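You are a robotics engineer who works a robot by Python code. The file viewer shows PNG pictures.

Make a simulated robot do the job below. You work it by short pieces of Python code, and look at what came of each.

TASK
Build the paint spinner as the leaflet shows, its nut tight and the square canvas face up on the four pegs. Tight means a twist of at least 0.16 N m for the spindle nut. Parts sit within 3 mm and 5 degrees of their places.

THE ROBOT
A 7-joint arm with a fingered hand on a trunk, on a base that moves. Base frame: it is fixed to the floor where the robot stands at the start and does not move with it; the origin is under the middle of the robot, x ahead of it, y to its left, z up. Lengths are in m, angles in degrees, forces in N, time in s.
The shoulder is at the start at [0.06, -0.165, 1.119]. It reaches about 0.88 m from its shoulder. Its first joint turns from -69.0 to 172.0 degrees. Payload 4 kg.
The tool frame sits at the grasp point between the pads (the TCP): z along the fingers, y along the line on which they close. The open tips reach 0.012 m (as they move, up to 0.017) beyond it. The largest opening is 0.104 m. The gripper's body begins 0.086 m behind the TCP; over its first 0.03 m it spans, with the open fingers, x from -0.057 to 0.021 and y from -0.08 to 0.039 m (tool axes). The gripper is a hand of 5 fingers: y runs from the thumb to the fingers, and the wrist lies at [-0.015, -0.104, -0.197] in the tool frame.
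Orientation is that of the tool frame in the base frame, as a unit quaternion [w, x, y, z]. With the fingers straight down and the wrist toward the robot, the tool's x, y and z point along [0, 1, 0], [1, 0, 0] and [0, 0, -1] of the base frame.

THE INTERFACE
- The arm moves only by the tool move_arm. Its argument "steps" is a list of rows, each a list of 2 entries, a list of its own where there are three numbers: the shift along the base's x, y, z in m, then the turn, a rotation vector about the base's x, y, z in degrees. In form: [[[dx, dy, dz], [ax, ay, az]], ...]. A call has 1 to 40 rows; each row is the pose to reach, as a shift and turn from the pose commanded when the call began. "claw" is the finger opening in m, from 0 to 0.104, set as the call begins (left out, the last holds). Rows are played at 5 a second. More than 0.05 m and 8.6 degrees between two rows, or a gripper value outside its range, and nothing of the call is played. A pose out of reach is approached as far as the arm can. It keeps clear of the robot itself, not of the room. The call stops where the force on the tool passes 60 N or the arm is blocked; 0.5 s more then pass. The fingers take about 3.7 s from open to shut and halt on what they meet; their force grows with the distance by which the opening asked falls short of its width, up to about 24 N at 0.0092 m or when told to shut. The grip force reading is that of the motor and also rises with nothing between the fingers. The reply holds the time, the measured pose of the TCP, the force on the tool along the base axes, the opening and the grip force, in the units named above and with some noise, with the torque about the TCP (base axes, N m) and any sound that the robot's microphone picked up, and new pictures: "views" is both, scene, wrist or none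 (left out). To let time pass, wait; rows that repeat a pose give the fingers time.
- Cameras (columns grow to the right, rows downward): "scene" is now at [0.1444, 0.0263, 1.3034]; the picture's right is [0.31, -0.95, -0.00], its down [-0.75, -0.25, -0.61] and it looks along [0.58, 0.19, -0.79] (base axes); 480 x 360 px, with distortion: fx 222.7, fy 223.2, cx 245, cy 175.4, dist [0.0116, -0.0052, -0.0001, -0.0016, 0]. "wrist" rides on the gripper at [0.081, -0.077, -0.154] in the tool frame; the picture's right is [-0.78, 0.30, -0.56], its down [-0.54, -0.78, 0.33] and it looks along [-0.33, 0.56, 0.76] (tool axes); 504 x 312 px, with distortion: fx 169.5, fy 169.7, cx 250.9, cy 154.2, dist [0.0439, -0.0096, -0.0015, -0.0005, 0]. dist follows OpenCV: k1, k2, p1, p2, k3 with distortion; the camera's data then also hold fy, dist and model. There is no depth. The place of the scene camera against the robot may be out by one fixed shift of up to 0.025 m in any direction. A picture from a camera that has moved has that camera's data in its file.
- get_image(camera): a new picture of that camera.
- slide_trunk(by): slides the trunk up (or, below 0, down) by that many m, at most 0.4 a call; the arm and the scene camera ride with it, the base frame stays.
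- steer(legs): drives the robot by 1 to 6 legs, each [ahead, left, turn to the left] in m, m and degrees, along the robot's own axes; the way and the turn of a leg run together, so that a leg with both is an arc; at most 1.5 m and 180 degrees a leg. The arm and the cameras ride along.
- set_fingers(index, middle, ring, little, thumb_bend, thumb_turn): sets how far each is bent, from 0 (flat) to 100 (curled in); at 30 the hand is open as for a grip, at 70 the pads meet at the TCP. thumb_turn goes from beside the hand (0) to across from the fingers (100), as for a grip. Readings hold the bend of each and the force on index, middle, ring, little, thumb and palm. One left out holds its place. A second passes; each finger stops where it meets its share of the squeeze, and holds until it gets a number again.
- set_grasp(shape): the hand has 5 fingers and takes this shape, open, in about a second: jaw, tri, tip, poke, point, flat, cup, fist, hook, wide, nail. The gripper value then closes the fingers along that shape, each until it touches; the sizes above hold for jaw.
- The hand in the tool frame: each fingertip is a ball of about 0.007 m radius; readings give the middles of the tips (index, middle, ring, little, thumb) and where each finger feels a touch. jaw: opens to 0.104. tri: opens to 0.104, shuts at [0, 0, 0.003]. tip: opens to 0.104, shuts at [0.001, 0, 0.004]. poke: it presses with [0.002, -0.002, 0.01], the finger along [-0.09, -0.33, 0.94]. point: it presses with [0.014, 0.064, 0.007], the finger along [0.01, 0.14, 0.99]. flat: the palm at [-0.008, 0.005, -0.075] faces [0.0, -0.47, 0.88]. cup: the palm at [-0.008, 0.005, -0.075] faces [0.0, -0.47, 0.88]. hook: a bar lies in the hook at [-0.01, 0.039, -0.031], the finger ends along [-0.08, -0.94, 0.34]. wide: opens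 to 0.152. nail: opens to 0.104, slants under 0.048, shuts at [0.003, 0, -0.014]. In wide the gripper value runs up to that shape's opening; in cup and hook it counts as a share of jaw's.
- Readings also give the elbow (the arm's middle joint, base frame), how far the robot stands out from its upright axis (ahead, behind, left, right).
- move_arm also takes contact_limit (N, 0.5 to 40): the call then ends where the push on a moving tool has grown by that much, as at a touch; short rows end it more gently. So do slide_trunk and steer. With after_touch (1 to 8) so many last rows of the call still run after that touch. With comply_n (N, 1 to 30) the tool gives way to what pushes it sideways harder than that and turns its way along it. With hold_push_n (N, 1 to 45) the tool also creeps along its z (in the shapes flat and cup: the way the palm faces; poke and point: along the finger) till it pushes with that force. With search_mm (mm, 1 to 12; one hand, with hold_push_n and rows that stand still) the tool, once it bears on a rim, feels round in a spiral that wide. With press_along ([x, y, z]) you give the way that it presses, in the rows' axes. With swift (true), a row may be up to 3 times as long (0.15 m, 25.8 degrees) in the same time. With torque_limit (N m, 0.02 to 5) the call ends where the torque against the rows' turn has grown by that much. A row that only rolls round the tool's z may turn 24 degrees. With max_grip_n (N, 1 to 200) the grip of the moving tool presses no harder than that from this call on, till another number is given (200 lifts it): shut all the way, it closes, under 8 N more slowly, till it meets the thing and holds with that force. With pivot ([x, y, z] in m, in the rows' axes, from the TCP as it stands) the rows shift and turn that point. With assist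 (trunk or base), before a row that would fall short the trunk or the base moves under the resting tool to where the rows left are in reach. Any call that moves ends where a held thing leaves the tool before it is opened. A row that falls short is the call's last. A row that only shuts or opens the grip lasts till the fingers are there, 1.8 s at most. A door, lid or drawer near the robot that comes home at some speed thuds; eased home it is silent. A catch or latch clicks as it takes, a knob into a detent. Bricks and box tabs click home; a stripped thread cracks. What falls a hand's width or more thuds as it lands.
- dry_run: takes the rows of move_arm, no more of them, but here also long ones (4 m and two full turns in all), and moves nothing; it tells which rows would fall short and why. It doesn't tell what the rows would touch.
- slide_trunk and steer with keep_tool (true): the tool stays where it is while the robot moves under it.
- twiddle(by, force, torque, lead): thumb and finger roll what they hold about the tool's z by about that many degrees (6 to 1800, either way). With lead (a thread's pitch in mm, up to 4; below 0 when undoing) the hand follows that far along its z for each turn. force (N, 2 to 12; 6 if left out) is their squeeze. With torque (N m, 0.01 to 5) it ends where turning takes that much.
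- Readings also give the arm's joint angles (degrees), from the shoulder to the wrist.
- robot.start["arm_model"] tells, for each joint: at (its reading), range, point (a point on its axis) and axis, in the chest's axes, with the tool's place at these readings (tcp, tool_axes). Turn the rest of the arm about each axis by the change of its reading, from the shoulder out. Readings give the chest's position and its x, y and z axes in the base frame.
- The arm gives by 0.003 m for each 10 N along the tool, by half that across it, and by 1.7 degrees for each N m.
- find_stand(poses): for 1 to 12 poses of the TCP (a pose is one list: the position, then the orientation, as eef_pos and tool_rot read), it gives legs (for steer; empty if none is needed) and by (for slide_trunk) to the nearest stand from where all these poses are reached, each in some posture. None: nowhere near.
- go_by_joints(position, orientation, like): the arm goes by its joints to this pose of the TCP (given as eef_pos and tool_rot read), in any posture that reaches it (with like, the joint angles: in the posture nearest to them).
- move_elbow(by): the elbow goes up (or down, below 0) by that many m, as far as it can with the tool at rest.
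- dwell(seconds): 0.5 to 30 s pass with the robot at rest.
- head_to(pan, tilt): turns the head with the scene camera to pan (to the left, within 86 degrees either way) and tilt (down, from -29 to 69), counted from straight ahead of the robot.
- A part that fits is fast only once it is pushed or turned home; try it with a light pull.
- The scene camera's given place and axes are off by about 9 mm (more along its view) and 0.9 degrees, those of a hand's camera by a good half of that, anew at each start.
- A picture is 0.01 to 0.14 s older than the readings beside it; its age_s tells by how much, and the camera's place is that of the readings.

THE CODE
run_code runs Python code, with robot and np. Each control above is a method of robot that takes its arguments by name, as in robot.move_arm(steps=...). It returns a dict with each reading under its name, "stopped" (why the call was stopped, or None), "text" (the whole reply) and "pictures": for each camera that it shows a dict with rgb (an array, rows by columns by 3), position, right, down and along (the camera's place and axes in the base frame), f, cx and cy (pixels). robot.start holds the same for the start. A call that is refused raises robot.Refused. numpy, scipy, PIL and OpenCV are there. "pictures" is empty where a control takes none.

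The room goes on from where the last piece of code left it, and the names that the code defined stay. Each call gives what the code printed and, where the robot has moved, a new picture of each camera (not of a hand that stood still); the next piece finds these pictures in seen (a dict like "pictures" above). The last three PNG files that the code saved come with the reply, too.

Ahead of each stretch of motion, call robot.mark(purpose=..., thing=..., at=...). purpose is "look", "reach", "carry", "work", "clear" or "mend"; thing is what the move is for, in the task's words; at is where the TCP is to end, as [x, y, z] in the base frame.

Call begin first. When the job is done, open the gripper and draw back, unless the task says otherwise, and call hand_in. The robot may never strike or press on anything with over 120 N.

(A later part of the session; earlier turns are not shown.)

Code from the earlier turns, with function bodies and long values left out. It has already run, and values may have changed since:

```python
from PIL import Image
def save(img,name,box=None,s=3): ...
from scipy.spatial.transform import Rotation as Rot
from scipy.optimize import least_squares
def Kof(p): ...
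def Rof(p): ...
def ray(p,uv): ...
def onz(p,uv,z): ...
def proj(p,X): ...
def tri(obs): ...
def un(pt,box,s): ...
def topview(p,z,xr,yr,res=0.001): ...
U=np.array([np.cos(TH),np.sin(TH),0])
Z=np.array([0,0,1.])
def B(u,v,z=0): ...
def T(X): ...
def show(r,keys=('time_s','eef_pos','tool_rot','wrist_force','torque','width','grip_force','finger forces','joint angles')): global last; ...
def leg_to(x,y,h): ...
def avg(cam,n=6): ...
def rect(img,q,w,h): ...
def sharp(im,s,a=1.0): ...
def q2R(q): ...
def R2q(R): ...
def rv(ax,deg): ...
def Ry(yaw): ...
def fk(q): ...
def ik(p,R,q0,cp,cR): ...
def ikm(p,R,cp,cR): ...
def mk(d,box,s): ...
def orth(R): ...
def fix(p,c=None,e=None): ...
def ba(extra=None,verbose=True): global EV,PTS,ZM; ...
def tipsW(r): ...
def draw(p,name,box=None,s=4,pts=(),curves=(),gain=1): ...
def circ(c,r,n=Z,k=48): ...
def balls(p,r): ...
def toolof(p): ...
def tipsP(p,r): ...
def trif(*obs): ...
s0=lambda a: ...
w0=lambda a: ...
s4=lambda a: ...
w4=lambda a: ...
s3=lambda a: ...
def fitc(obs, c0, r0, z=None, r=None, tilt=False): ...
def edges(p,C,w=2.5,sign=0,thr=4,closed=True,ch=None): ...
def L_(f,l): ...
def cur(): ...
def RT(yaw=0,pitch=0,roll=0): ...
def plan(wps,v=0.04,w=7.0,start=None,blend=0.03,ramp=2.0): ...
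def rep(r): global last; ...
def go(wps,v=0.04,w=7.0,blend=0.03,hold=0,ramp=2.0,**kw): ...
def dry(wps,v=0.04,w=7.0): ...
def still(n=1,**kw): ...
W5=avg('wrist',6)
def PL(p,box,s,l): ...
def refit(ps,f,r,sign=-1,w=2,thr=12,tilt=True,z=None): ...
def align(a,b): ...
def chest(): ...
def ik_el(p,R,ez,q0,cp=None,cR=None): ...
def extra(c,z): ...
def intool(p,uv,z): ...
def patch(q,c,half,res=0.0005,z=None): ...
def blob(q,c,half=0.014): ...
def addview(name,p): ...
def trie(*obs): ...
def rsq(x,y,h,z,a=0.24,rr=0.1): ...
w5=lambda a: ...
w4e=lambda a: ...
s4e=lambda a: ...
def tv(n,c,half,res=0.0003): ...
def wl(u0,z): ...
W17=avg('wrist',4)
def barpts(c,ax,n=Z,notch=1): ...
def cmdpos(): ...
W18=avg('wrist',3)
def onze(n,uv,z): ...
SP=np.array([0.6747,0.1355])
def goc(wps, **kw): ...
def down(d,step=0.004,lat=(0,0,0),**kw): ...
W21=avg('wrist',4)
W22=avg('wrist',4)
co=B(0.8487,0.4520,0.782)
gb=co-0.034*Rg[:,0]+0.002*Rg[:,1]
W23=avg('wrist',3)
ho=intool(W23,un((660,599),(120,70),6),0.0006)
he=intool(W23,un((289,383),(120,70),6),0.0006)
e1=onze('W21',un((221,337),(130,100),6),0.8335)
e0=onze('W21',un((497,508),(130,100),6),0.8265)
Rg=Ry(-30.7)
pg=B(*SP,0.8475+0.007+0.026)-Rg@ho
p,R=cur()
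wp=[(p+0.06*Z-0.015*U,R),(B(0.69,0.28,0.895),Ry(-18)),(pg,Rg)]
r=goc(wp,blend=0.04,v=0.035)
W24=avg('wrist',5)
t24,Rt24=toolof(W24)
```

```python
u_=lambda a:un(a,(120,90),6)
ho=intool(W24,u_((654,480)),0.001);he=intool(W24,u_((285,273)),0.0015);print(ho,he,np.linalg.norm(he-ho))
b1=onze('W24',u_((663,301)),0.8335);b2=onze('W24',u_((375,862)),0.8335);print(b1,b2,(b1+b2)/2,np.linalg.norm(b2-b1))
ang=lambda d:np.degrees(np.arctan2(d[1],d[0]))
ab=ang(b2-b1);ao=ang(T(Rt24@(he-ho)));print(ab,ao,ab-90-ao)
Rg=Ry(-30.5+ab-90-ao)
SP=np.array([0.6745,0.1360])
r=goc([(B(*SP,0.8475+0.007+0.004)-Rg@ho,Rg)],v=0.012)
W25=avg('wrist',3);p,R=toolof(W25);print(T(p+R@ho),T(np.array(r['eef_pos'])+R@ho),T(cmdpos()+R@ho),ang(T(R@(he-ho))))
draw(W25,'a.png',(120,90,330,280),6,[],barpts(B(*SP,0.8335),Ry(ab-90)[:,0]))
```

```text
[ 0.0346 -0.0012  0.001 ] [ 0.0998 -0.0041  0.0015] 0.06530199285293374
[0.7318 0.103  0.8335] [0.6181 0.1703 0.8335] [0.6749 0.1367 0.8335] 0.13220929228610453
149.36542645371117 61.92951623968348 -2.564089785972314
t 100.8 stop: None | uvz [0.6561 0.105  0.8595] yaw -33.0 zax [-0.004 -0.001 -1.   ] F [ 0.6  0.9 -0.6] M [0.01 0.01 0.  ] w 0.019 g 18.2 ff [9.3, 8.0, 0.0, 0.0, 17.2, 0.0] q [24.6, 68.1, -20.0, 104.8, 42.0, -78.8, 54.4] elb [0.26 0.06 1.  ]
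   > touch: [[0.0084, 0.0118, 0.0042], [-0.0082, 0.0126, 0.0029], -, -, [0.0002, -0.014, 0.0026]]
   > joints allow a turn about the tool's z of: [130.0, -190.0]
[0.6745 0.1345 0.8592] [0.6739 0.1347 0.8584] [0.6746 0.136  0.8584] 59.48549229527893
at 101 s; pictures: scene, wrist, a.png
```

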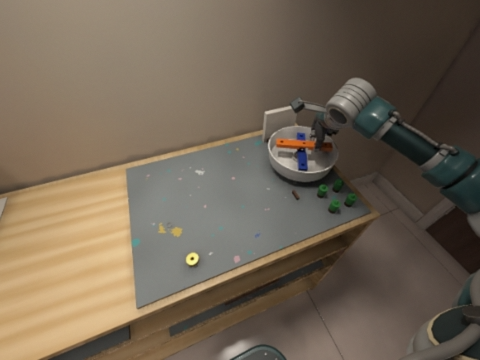

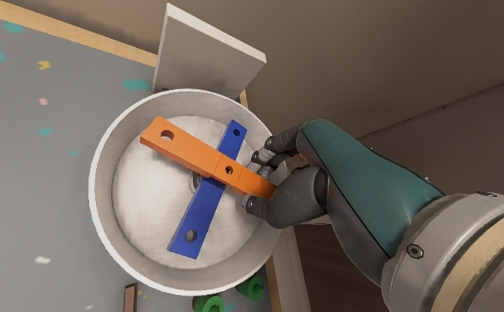

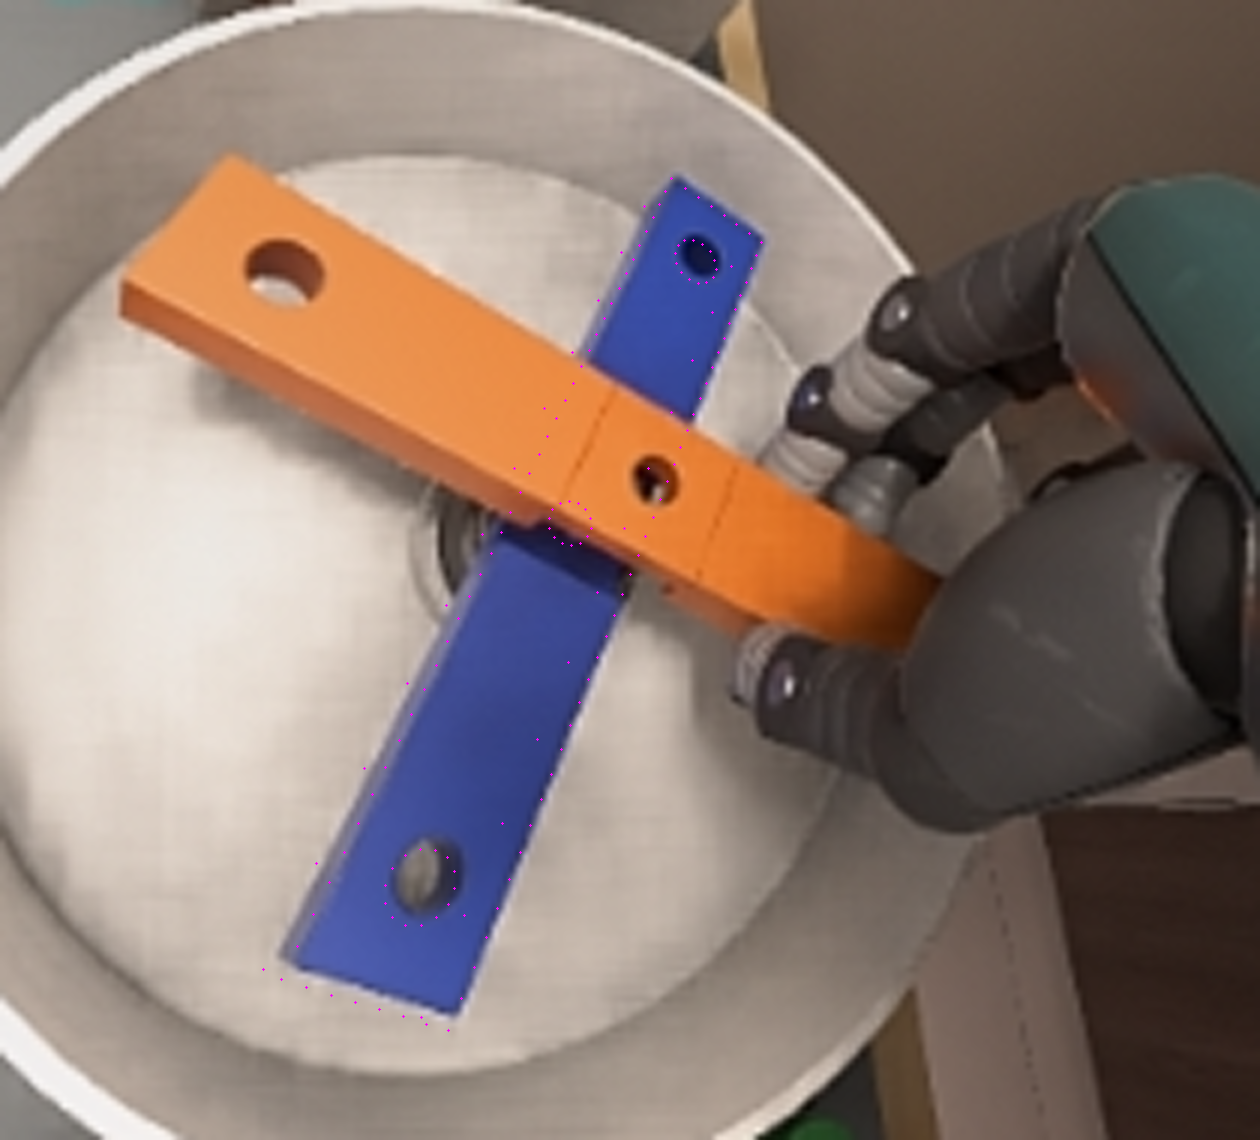

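```python
b1=onze('W25',u_((699,256)),0.8335);b2=onze('W25',u_((429,875)),0.8335);c=(b1+b2)/2;print(c,np.linalg.norm(b2-b1),ang(b2-b1))
d=c-T(p+R@ho);d[2]=0;print(d)
r=down(0.027,lat=B(*np.clip(d,-0.0015,0.0015)),step=0.003,contact_limit=5)
W26=avg('wrist',3);p,R=toolof(W26);print(T(p+R@ho),T(np.array(r['eef_pos'])+R@ho),T(cmdpos()+R@ho))
draw(W26,'a.png',(120,90,330,280),6)
```

```text
[0.6758 0.1347 0.8335] 0.13201727629091986 149.46134515308464
[0.0013 0.0002 0.    ]
t 103.3 stop: stopped in row 9: the force on the tool changed by as much as was asked; the commanded pose now lies on the row's line, as far along as the tool got | uvz [0.6586 0.1054 0.8404] yaw -33.0 zax [-0.002 -0.001 -1.   ] F [-1.2 -1.   2.4] M [0.06 0.02 0.04] w 0.0189 g 17.7 ff [10.8, 7.1, 0.0, 0.0, 18.1, 0.1] q [22.9, 66.9, -20.7, 103.6, 40.0, -76.4, 55.0] elb [0.26 0.06 1.  ]
   > touch: [[0.0081, 0.0118, 0.0044], [-0.0074, 0.0121, 0.0041], -, -, [-0.0004, -0.0136, 0.0027]]
   > joints allow a turn about the tool's z of: [140.0, -190.0]
   > stopped in row 9: the force on the tool changed by as much as was asked; the commanded pose now lies on the row's line, as far along as the tool got
[0.6757 0.136  0.8389] [0.6763 0.1351 0.8394] [0.6756 0.1364 0.8358]
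at 103 s; pictures: scene, wrist, a.png
```

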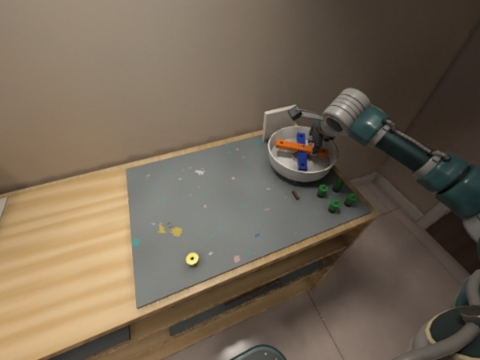

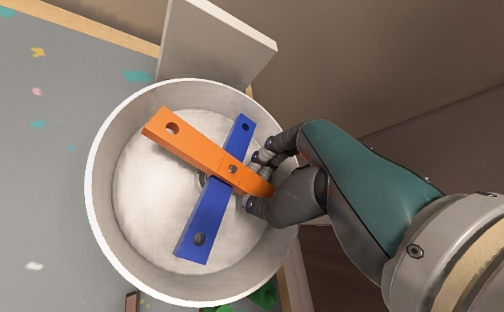

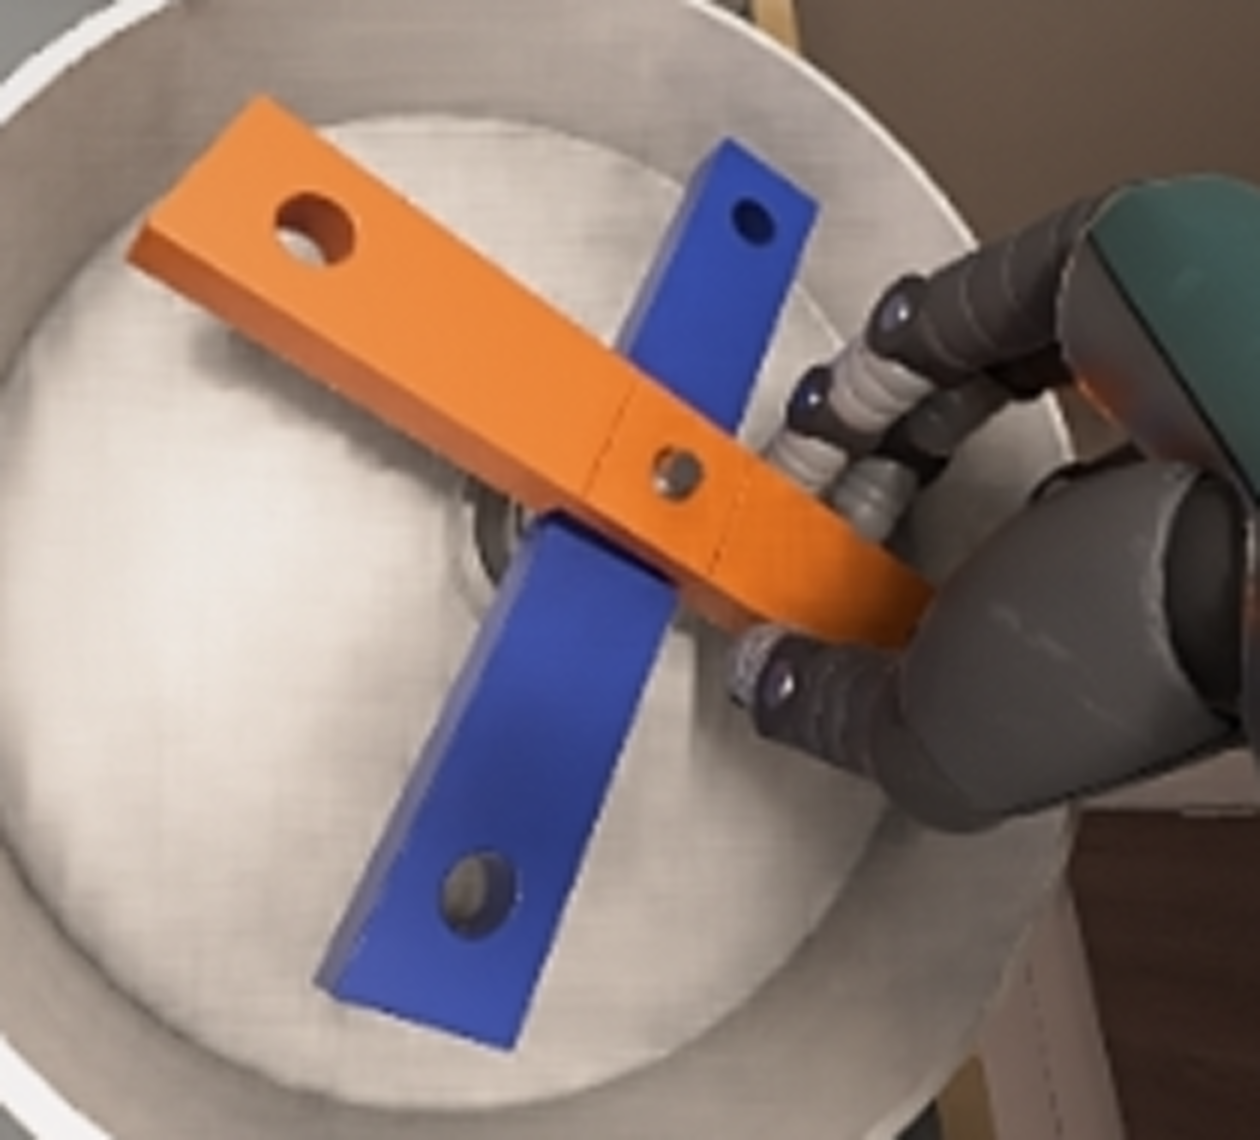

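```python
def pnp(n,X,uv,c0,R0,prior=None):
    p=globals()[n];q=fix(p);X=np.array(X,float)
    def f(x):
        Rr=Rot.from_rotvec(x[3:]).as_matrix()@R0;o=(proj(q,c0+x[:3]+X@Rr.T)-uv).ravel()
        return o if prior is None else np.r_[o,prior(c0+x[:3],Rr)]
    s=least_squares(f,np.zeros(6),x_scale=0.001);return c0+s.x[:3],Rot.from_rotvec(s.x[3:]).as_matrix()@R0,np.abs(s.fun).max()
ax=R@(he-ho);ax[2]=0;ax/=np.linalg.norm(ax);Rbar=np.array([ax,np.cross(Z,ax),Z]).T
X=[(0,0,0),(.066,0,0),(.082,-.013,0),(.082,.013,0),(.082,.013,-.014),(.0135,-.013,0),(.0135,.013,0),(-.0135,-.013,0),(-.0135,.013,0)]
uv=np.array([u_(a) for a in [(678,473),(315,229),(264,93),(148,219),(125,261),(640,368),(584,492),(757,455),(711,575)]])
c,Rr,e=pnp('W26',X,uv,B(*SP,0.846),Rbar);print(T(c),T(Rr.T),e,ang(T(Rr[:,0])))
uv=np.array([u_(a) for a in [(655,480),(285,273),(232,153),(122,281),(120,316),(612,388),(560,509),(738,462),(698,579)]])
c2,Rr2,e=pnp('W25',X,uv,B(*SP,0.858),Rbar);print(T(c2),T(Rr2.T),e,ang(T(Rr2[:,0])))
b1=onze('W26',u_((753,222)),0.8335);b2=onze('W26',u_((479,894)),0.8335);print((b1+b2)/2,np.linalg.norm(b2-b1),ang(b2-b1));print(r['fingertips'])
```

```text
[0.6758 0.1343 0.8439] [[ 0.5324  0.8418  0.0892]
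 [-0.8465  0.5305  0.0461]
 [-0.0085 -0.1     0.995 ]] 0.5747192226887705 57.68877458718863
[0.6747 0.1334 0.8573] [[ 0.518   0.855  -0.0249]
 [-0.8543  0.5186  0.0348]
 [ 0.0427  0.0032  0.9991]] 0.6659188476727422 58.79269686615457
[0.6754 0.1351 0.8335] 0.13282748543897885 149.46333969890392
[[0.0092, 0.0164, 0.004], [-0.0085, 0.0169, 0.0039], [-0.0251, -0.0049, -0.0654], [-0.0373, -0.0052, -0.0703], [-0.0006, -0.0198, 0.0029]]
at 103 s; pictures: none, as the robot has not moved
```

```python
robot.mark(purpose='work',thing='orange bar into the notch',at=(p-0.007*Z).tolist())
rvv=np.degrees(Rot.from_matrix(align(Rr[:,2],Z)).as_rotvec())*0.9+np.array([0,0,0.8]);piv=(c-0.004*Z-p);lat=B(-0.0007,-0.0009,0)
rows=[[(lat*.5+0.001*Z).tolist(),(rvv*.5).tolist()],[(lat+0.0015*Z).tolist(),rvv.tolist()]]+[[(lat+(0.0015-0.002*i)*Z).tolist(),rvv.tolist()] for i in range(1,7)]
r=rep(robot.move_arm(steps=rows,pivot=piv.tolist(),contact_limit=6))
W27=avg('wrist',3);p,R=toolof(W27);print(T(p),T(cmdpos()))
draw(W27,'a.png',(120,90,330,280),6,[],barpts(B(*SP,0.8335),Ry(-30.5)[:,0],notch=-1))
```

```text
t 105.3 stop: stopped in row 7: the force on the tool changed by as much as was asked; the commanded pose now lies on the row's line, as far along as the tool got | uvz [0.6585 0.1052 0.8401] yaw -32.0 zax [-0.002 -0.087 -0.996] F [0.  0.6 4.2] M [ 0.07 -0.01 -0.02] w 0.0186 g 17.9 ff [10.4, 7.5, 0.0, 0.1, 17.9, 0.1] q [23.9, 66.2, -22.8, 105.2, 34.9, -78.5, 54.8] elb [0.26 0.06 0.99]
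   > touch: [[0.0085, 0.0118, 0.0041], [-0.0073, 0.0121, 0.0035], -, -, [-0.0002, -0.0138, 0.0031]]
   > joints allow a turn about the tool's z of: [50.0, -200.0]
   > stopped in row 7: the force on the tool changed by as much as was asked; the commanded pose now lies on the row's line, as far along as the tool got
[0.6577 0.1059 0.8407] [0.6582 0.1058 0.8384]
at 105 s; pictures: scene, wrist, a.png
```

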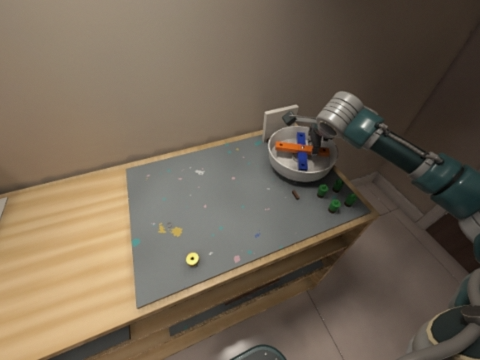

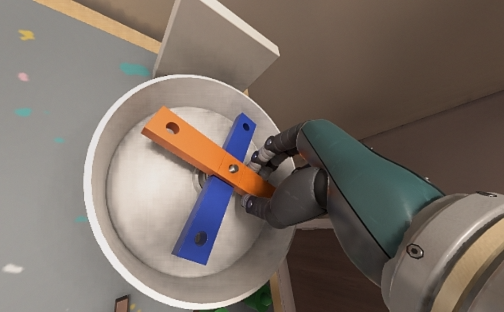

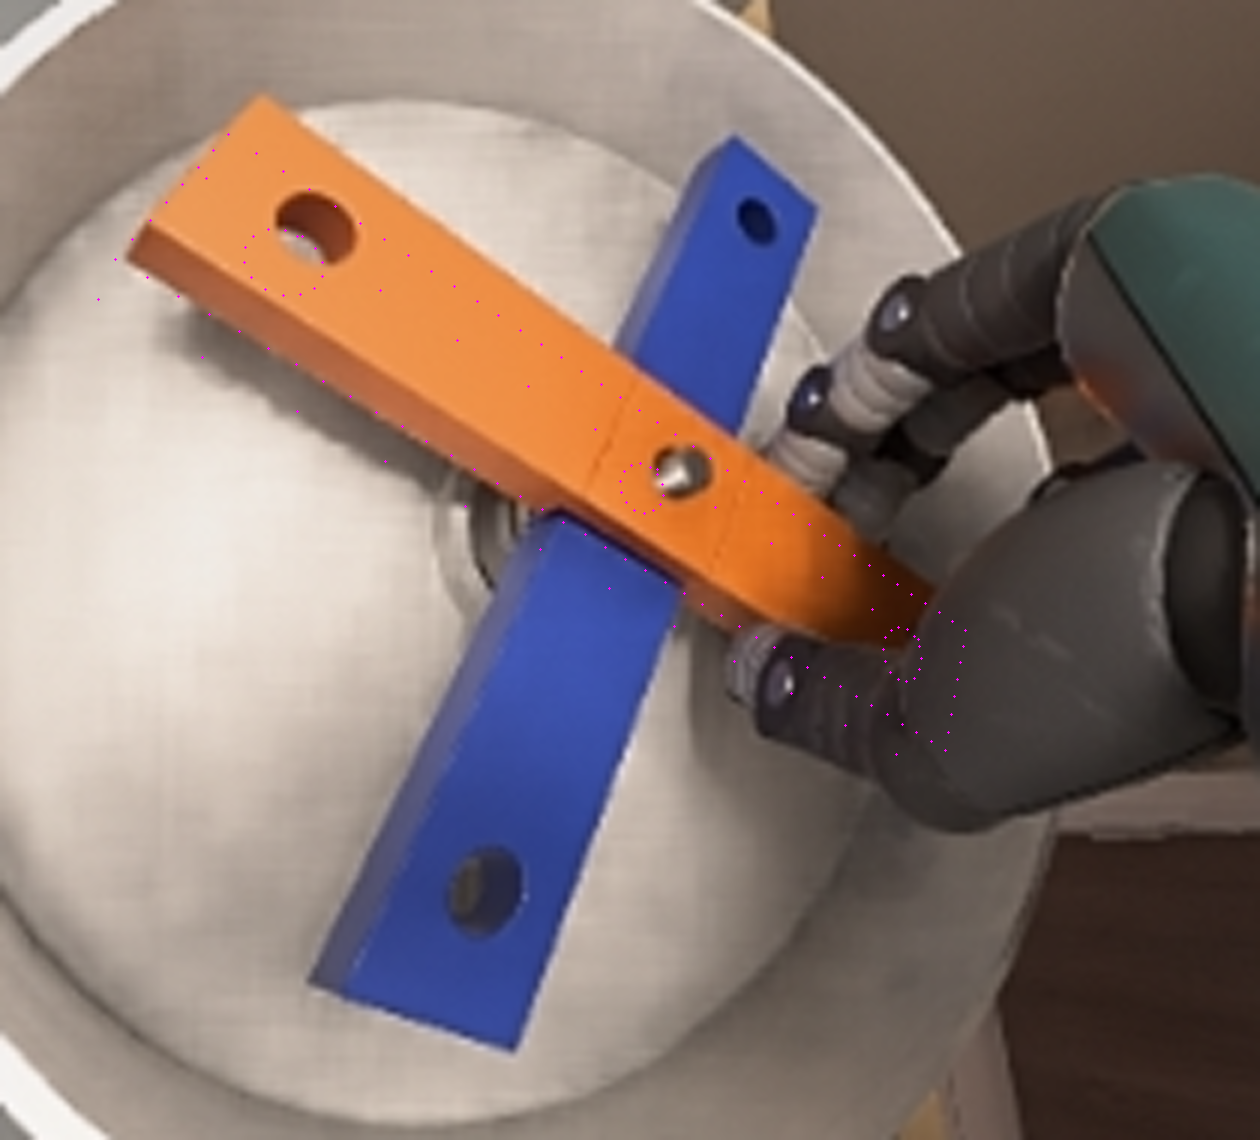

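```python
def edgefit(n,segs,circs,c0,R0,it=3,dof=None,w=2.0):
    p=globals()[n];q=fix(p);c=c0.copy();Rr=R0.copy()
    for _ in range(it):
        obs=[]
        for a,b in segs:
            C=np.linspace(a,b,max(6,int(np.linalg.norm(np.subtract(a,b))/0.002)));e=edges(p,c+C@Rr.T,w,0,6,closed=False)
            if len(e):obs.append((np.linspace(np.array(a)-0.2*np.subtract(b,a),np.array(b)+0.2*np.subtract(b,a),40),e))
        for cc,rr in circs:
            e=edges(p,c+circ(cc,rr,k=20)@Rr.T,w,0,6)
            if len(e):C=circ(cc,rr,k=60);obs.append((np.r_[C,C[:1]],e))
        def f(x):
            if dof is not None:x=x*dof
            R2=Rot.from_rotvec(x[3:]).as_matrix()@Rr;o=[]
            for C,e in obs:
                uv=proj(q,c+x[:3]+C@R2.T);m=(uv[1:]+uv[:-1])/2;t=np.diff(uv,axis=0);t/=np.linalg.norm(t,axis=1)[:,None]
                i=np.linalg.norm(e[:,None]-m[None],axis=2).argmin(1);d=e-m[i];o.append(d[:,0]*t[i,1]-d[:,1]*t[i,0])
            return np.concatenate(o)
        s=least_squares(lambda x:np.r_[f(x),x*0.01],np.zeros(6),x_scale=0.001,loss='soft_l1',f_scale=0.3);x=s.x if dof is None else s.x*dof
        c=c+x[:3];Rr=Rot.from_rotvec(x[3:]).as_matrix()@Rr
    return c,Rr,np.sqrt(np.mean(s.fun**2))
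W27=avg('wrist',8)
so=[((.08,-.013,0),(-.015,-.013,0)),((.08,.013,0),(-.02,.013,0)),((.082,-.011,0),(.082,.011,0)),((.08,.013,-.014),(.02,.013,-.014))]
co_,Ro_,e=edgefit('W27',so,[((.066,0,0),.0053)],B(0.6758,0.1345,0.8415),rv(Z,-0.8)@Rbar,w=3);print(T(co_),T(Ro_.T),e,ang(T(Ro_[:,0])))
Rbl=rv(Z,90)@Rbar
sb=[((.08,.013,0),(.018,.013,0)),((.082,-.011,0),(.082,.011,0)),((.08,-.013,-.014),(.03,-.013,-.014)),((-.08,.013,0),(-.03,.013,0)),((-.082,-.011,0),(-.082,.011,0)),((-.08,-.013,-.014),(-.04,-.013,-.014))]
cb_,Rb_,e=edgefit('W27',sb,[((.066,0,0),.0053),((-.066,0,0),.0053)],B(0.6755,0.135,0.8335),Rbl,w=3);print(T(cb_),T(Rb_.T),e,ang(T(Rb_[:,0])))
draw(W27,'a.png',(120,90,330,280),6,[],barpts(co_,Ro_[:,0],Ro_[:,2],notch=-1)+barpts(cb_,Rb_[:,0],Rb_[:,2]))
draw(W27,'b.png',(195,140,265,210),14,gain=1.5)
Image.fromarray(np.hstack([tv('W17',(0.775,0.5635,0.782),0.03,0.0001),tv('W17',(0.775,0.5635,0.775),0.03,0.0001)])).save('c.png')
```

```text
[0.6754 0.1346 0.8409] [[ 0.5086  0.86    0.0415]
 [-0.8597  0.5099 -0.0298]
 [-0.0468 -0.0205  0.9987]] 0.3611136512876404 59.3994972078034
[0.6748 0.1347 0.8341] [[-0.8652  0.5009 -0.022 ]
 [-0.5012 -0.8653  0.0096]
 [-0.0142  0.0193  0.9997]] 0.2727300908711866 149.93403001870124
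at 105 s; pictures: a.png, b.png, c.png
```

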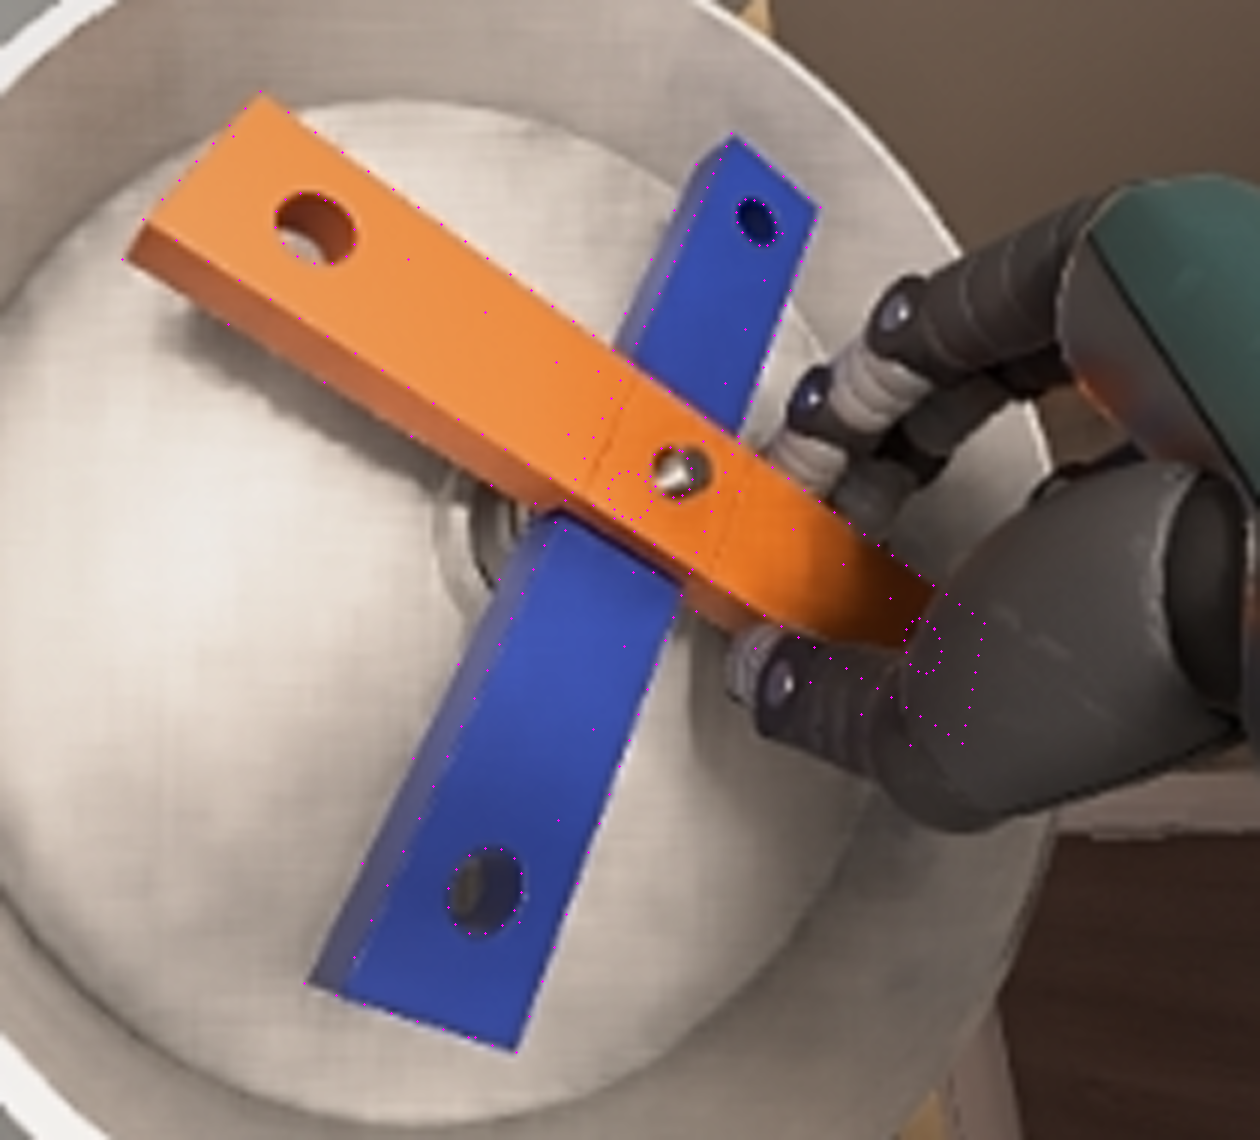

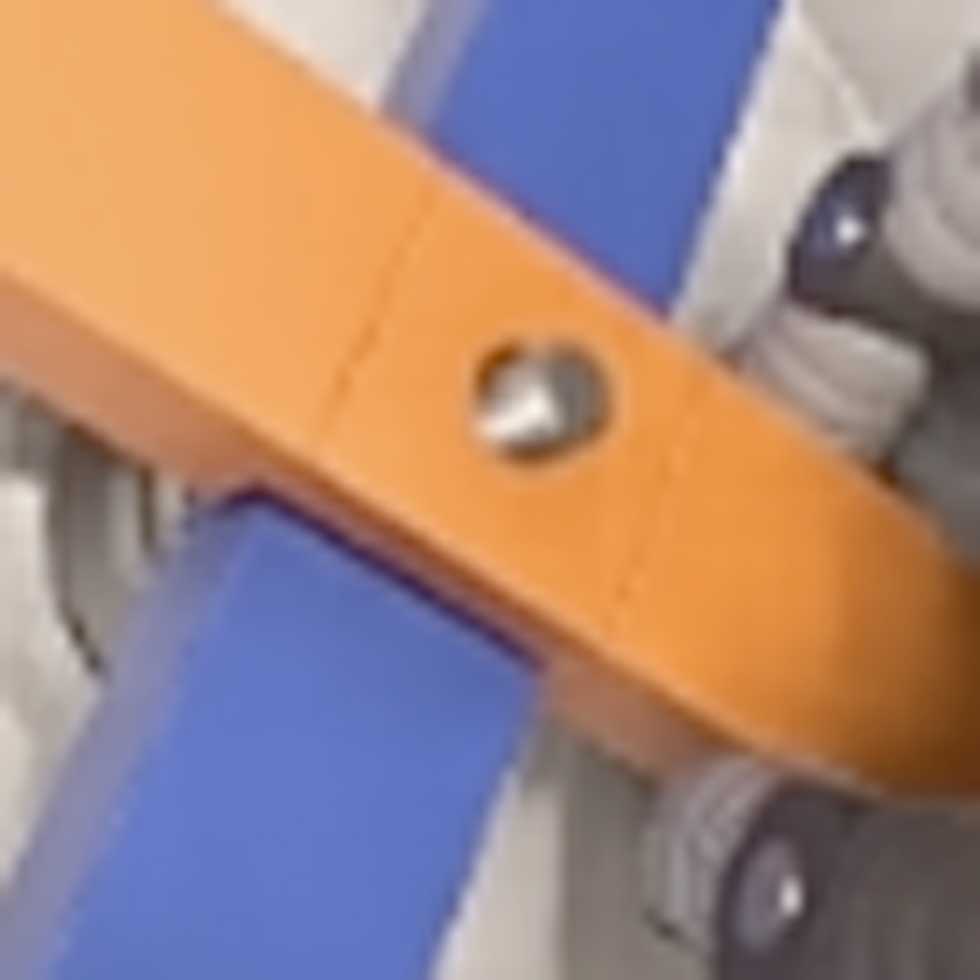

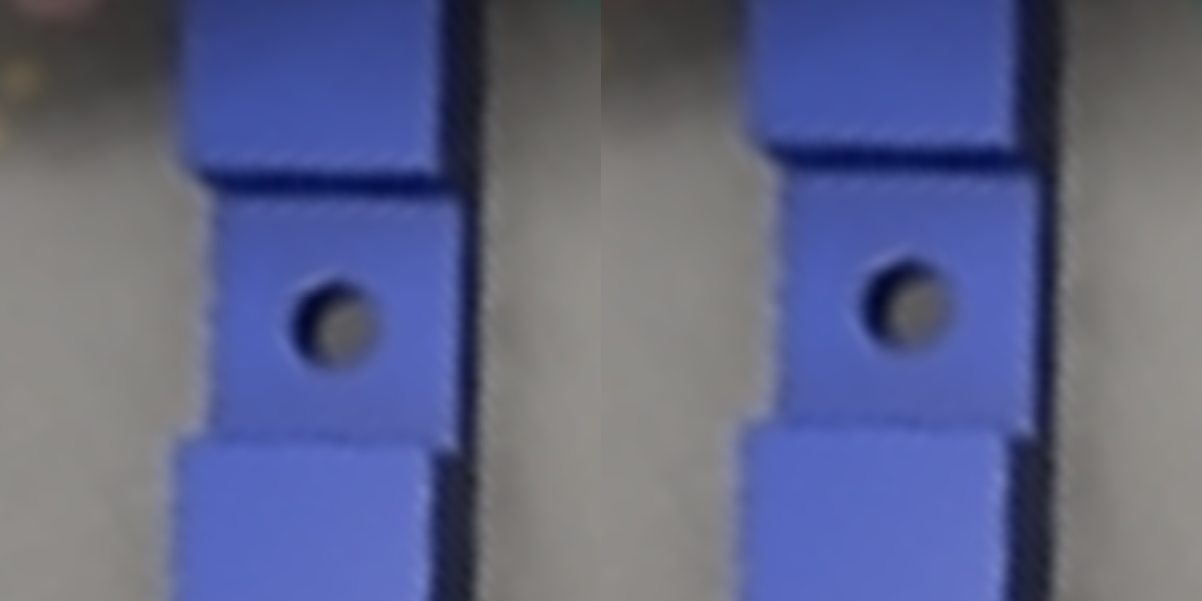

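```python
p,R=cur();piv=co_-0.007*Z-p
ex=Rbar[:,0];ey=-Rbar[:,1]
rvv=np.degrees(Rot.from_matrix(align(Ro_[:,2],Z)).as_rotvec())*0.6+np.array([0,0,0.4])
seq=[(0,-0.6,.3),(0,-1.2,.6),(0,-1.8,1),(0.5,-1.8,1),(0.8,-1.5,1),(0,-1.5,1),(-0.8,-1.5,1),(0,-1.3,1),(0,-1.3,1),(0,-1.3,1)]
rows=[[((a*ex+b*ey)*1e-3).tolist(),(rvv*k).tolist()] for a,b,k in seq]
r=rep(robot.move_arm(steps=rows,pivot=piv.tolist(),hold_push_n=2.5,press_along=[0,0,-1]))
W28=avg('wrist',4);p,R=toolof(W28);print(T(p),T(cmdpos()))
draw(W28,'a.png',(120,90,330,280),6,[],barpts(B(*SP,0.8335),Ry(-30.5)[:,0],notch=-1))
```

```text
t 107.4 stop: None | uvz [0.6572 0.106  0.8397] yaw -31.7 zax [-0.035 -0.099 -0.994] F [ 0.8  0.4 -1.7] M [ 0.    0.   -0.01] w 0.019 g 17.6 ff [10.2, 7.9, 0.0, 0.0, 18.4, 0.1] q [25.6, 65.5, -23.7, 104.8, 35.0, -81.0, 53.3] elb [0.27 0.06 0.99]
   > mean force: [0.49, 0.64, -0.35]
   > touch: [[0.0091, 0.0126, 0.0039], [-0.0104, 0.0108, 0.0029], -, -, [0.0002, -0.0147, 0.0029]]
   > joints allow a turn about the tool's z of: [50.0, -200.0]
[0.6561 0.1063 0.8401] [0.6567 0.1063 0.8396]
at 107 s; pictures: scene, wrist, a.png
```

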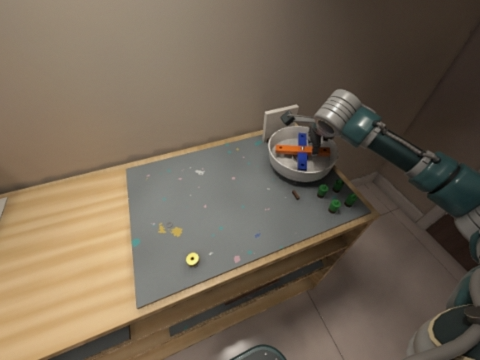

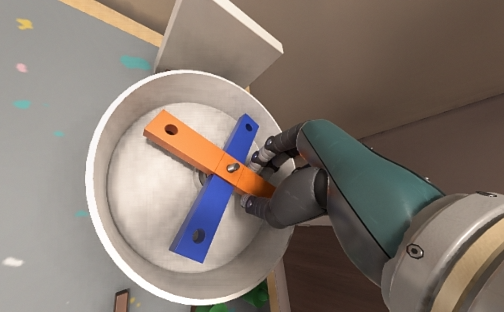

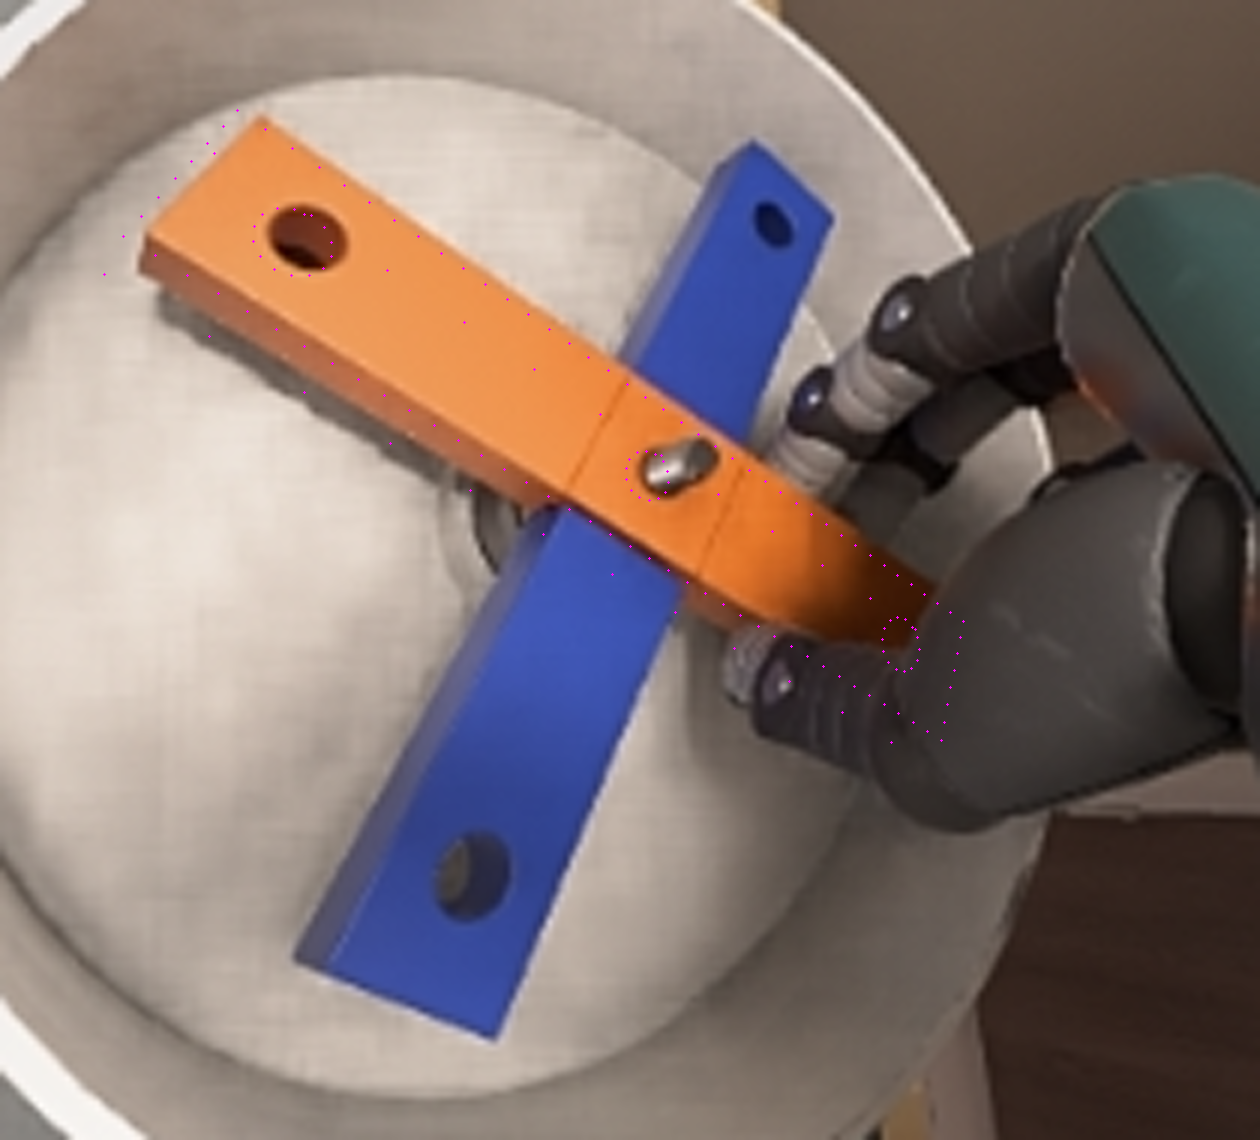

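```python
co_,Ro_,e=edgefit('W28',so,[((.066,0,0),.0053)],B(0.675,0.1345,0.836),rv(Rbar[:,1],3)@Rbar,w=3);print(T(co_),T(Ro_.T),e,ang(T(Ro_[:,0])))
p,R=cur();piv=co_-0.007*Z-p
rvv=np.degrees(Rot.from_matrix(align(Ro_[:,2],Z)).as_rotvec())*0.7;print(rvv)
rows=[[(-0.001*i*Z).tolist(),(rvv*min(1,i/3)).tolist()] for i in range(1,6)]
r=rep(robot.move_arm(steps=rows,pivot=piv.tolist(),contact_limit=5))
W29=avg('wrist',4);p,R=toolof(W29);print(T(p),T(cmdpos()))
co_,Ro_,e=edgefit('W29',so,[((.066,0,0),.0053)],B(0.675,0.135,0.834),Rbar,w=3);print(T(co_),T(Ro_.T),e,ang(T(Ro_[:,0])))
cb_,Rb_,e=edgefit('W29',sb,[((.066,0,0),.0053),((-.066,0,0),.0053)],B(0.675,0.135,0.8335),Rbl,w=3);print(T(cb_),T(Rb_.T),e,ang(T(Rb_[:,0])))
draw(W29,'a.png',(120,90,330,280),6)
```

```text
[0.6746 0.1348 0.8363] [[ 0.5448  0.8335 -0.0925]
 [-0.8383  0.5441 -0.0343]
 [ 0.0217  0.0963  0.9951]] 0.32393901874666853 56.83002470214443
[ 3.4829 -1.8932  0.    ]
t 108.9 stop: None | uvz [0.6562 0.1046 0.8334] yaw -31.8 zax [-0.02  -0.043 -0.999] F [0.8 0.6 0.5] M [0.01 0.02 0.  ] w 0.019 g 18.1 ff [10.1, 8.5, 0.0, 0.1, 18.2, 0.0] q [23.2, 66.3, -21.8, 103.9, 38.0, -77.4, 53.9] elb [0.26 0.06 1.  ]
   > touch: [[0.0095, 0.0116, 0.003], [-0.0098, 0.0127, 0.0026], -, -, [-0.0001, -0.0142, 0.0029]]
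   > joints allow a turn about the tool's z of: [130.0, -190.0]
[0.6561 0.1065 0.8334] [0.6559 0.1058 0.8326]
[0.6745 0.1352 0.8326] [[ 0.5443  0.8388 -0.0112]
 [-0.8389  0.5442 -0.0117]
 [-0.0037  0.0158  0.9999]] 0.38640464528876023 57.01957171904139
[0.6744 0.1352 0.8324] [[-0.8411  0.5409 -0.0048]
 [-0.5408 -0.8407  0.028 ]
 [ 0.0111  0.0262  0.9996]] 0.2479983300758736 147.2541921306132
at 109 s; pictures: scene, wrist, a.png
```

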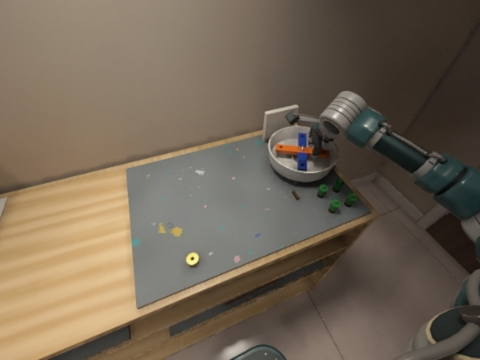

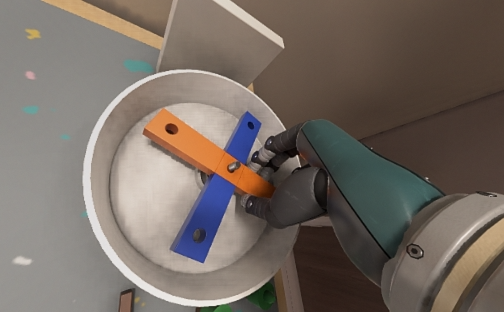

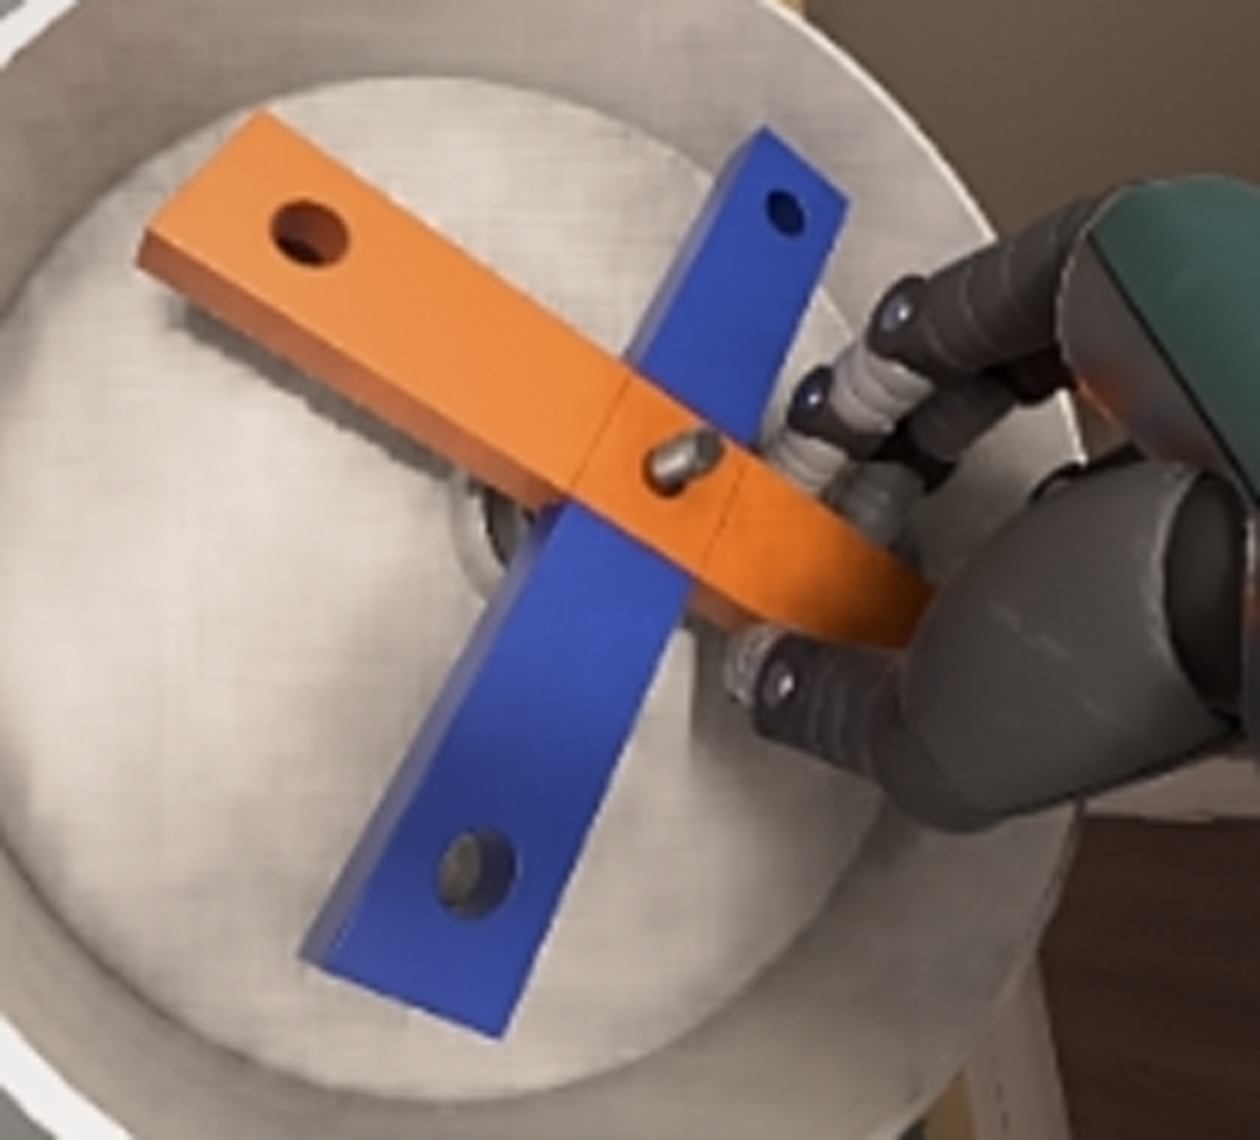

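```python
p,R=cur()
robot.mark(purpose='clear',thing='orange bar',at=(p+0.06*Z).tolist())
r=still(1,claw=0.040)
r=go([(p+0.06*Z,Ry(-28))],v=0.025)
W30=avg('wrist',4)
fw=refit([W5,W17,W18],((0.617,0.5675,0.770),0.0105,(0,0,1)),None,sign=0,thr=6,tilt=False);print('washer',fw)
for n in ('W5','W17','W18'): print(refit([globals()[n]],fw,None,sign=0,thr=6,tilt=False,z=0.770))
Image.fromarray(np.hstack([tv(n,(0.617,0.5675,0.770),0.02,0.0001) for n in ('W5','W17','W18')])).save('b.png')
robot.mark(purpose='reach',thing='washer',at=B(*fw[0]).tolist())
r=rep(robot.set_grasp(shape='nail'));print(r['fingertips'])
draw(W30,'a.png',(120,90,330,280),5)
```

```text
t 110.4 stop: None | uvz [0.6561 0.1054 0.833 ] yaw -31.8 zax [-0.022 -0.041 -0.999] F [-0.2  1.4 -1.1] M [-0.02  0.02 -0.02] w 0.039 g 0.1 ff [0.0, 0.0, 0.1, 0.0, 0.1, 0.0] q [23.3, 66.3, -21.9, 103.9, 38.0, -77.4, 53.8] elb [0.26 0.06 1.  ]
   > mean force: [0.4, 0.08, 0.26]
   > joints allow a turn about the tool's z of: [130.0, -190.0]
t 111.8 stop: None | uvz [0.6575 0.1057 0.894 ] yaw -27.5 zax [-0.002 -0.001 -1.   ] F [-0.1 -0.3 -0.1] M [-0.02  0.02  0.  ] w 0.039 g 0.0 ff [0.1, 0.1, 0.0, 0.0, 0.0, 0.0] q [26.9, 70.0, -17.7, 105.4, 47.6, -79.4, 47.7] elb [0.26 0.05 1.02]
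   > joints allow a turn about the tool's z of: [140.0, -190.0]
washer (array([0.6162, 0.5674, 0.7696]), np.float64(0.008762530390707337), array([0., 0., 1.]), np.float64(0.5228525631247889))
(array([0.6162, 0.5663, 0.77  ]), np.float64(0.008492756683962165), array([0., 0., 1.]), np.float64(0.35538042912444473))
(array([0.6169, 0.5668, 0.77  ]), np.float64(0.008018268982870724), array([0., 0., 1.]), np.float64(0.14048534827092518))
(array([0.6176, 0.5673, 0.77  ]), np.float64(0.007884892109837588), array([0., 0., 1.]), np.float64(0.11018141994125596))
t 112.7 stop: None | uvz [0.6574 0.1055 0.8935] yaw -27.5 zax [-0.002 -0.001 -1.   ] F [0.1 0.5 0.5] M [0.01 0.01 0.01] w 0.0911 g 0.0 ff [0.0, 0.0, 0.1, 0.1, 0.1, 0.0] q [26.8, 70.0, -17.7, 105.4, 47.5, -79.3, 47.8] elb [0.26 0.05 1.02]
[[0.0013, 0.0579, 0.0017], [-0.0094, -0.0041, -0.0422], [-0.0253, -0.0067, -0.0563], [-0.0373, -0.0089, -0.0617], [0.0005, -0.0588, 0.002]]
at 113 s; pictures: scene, wrist, b.png, a.png
```

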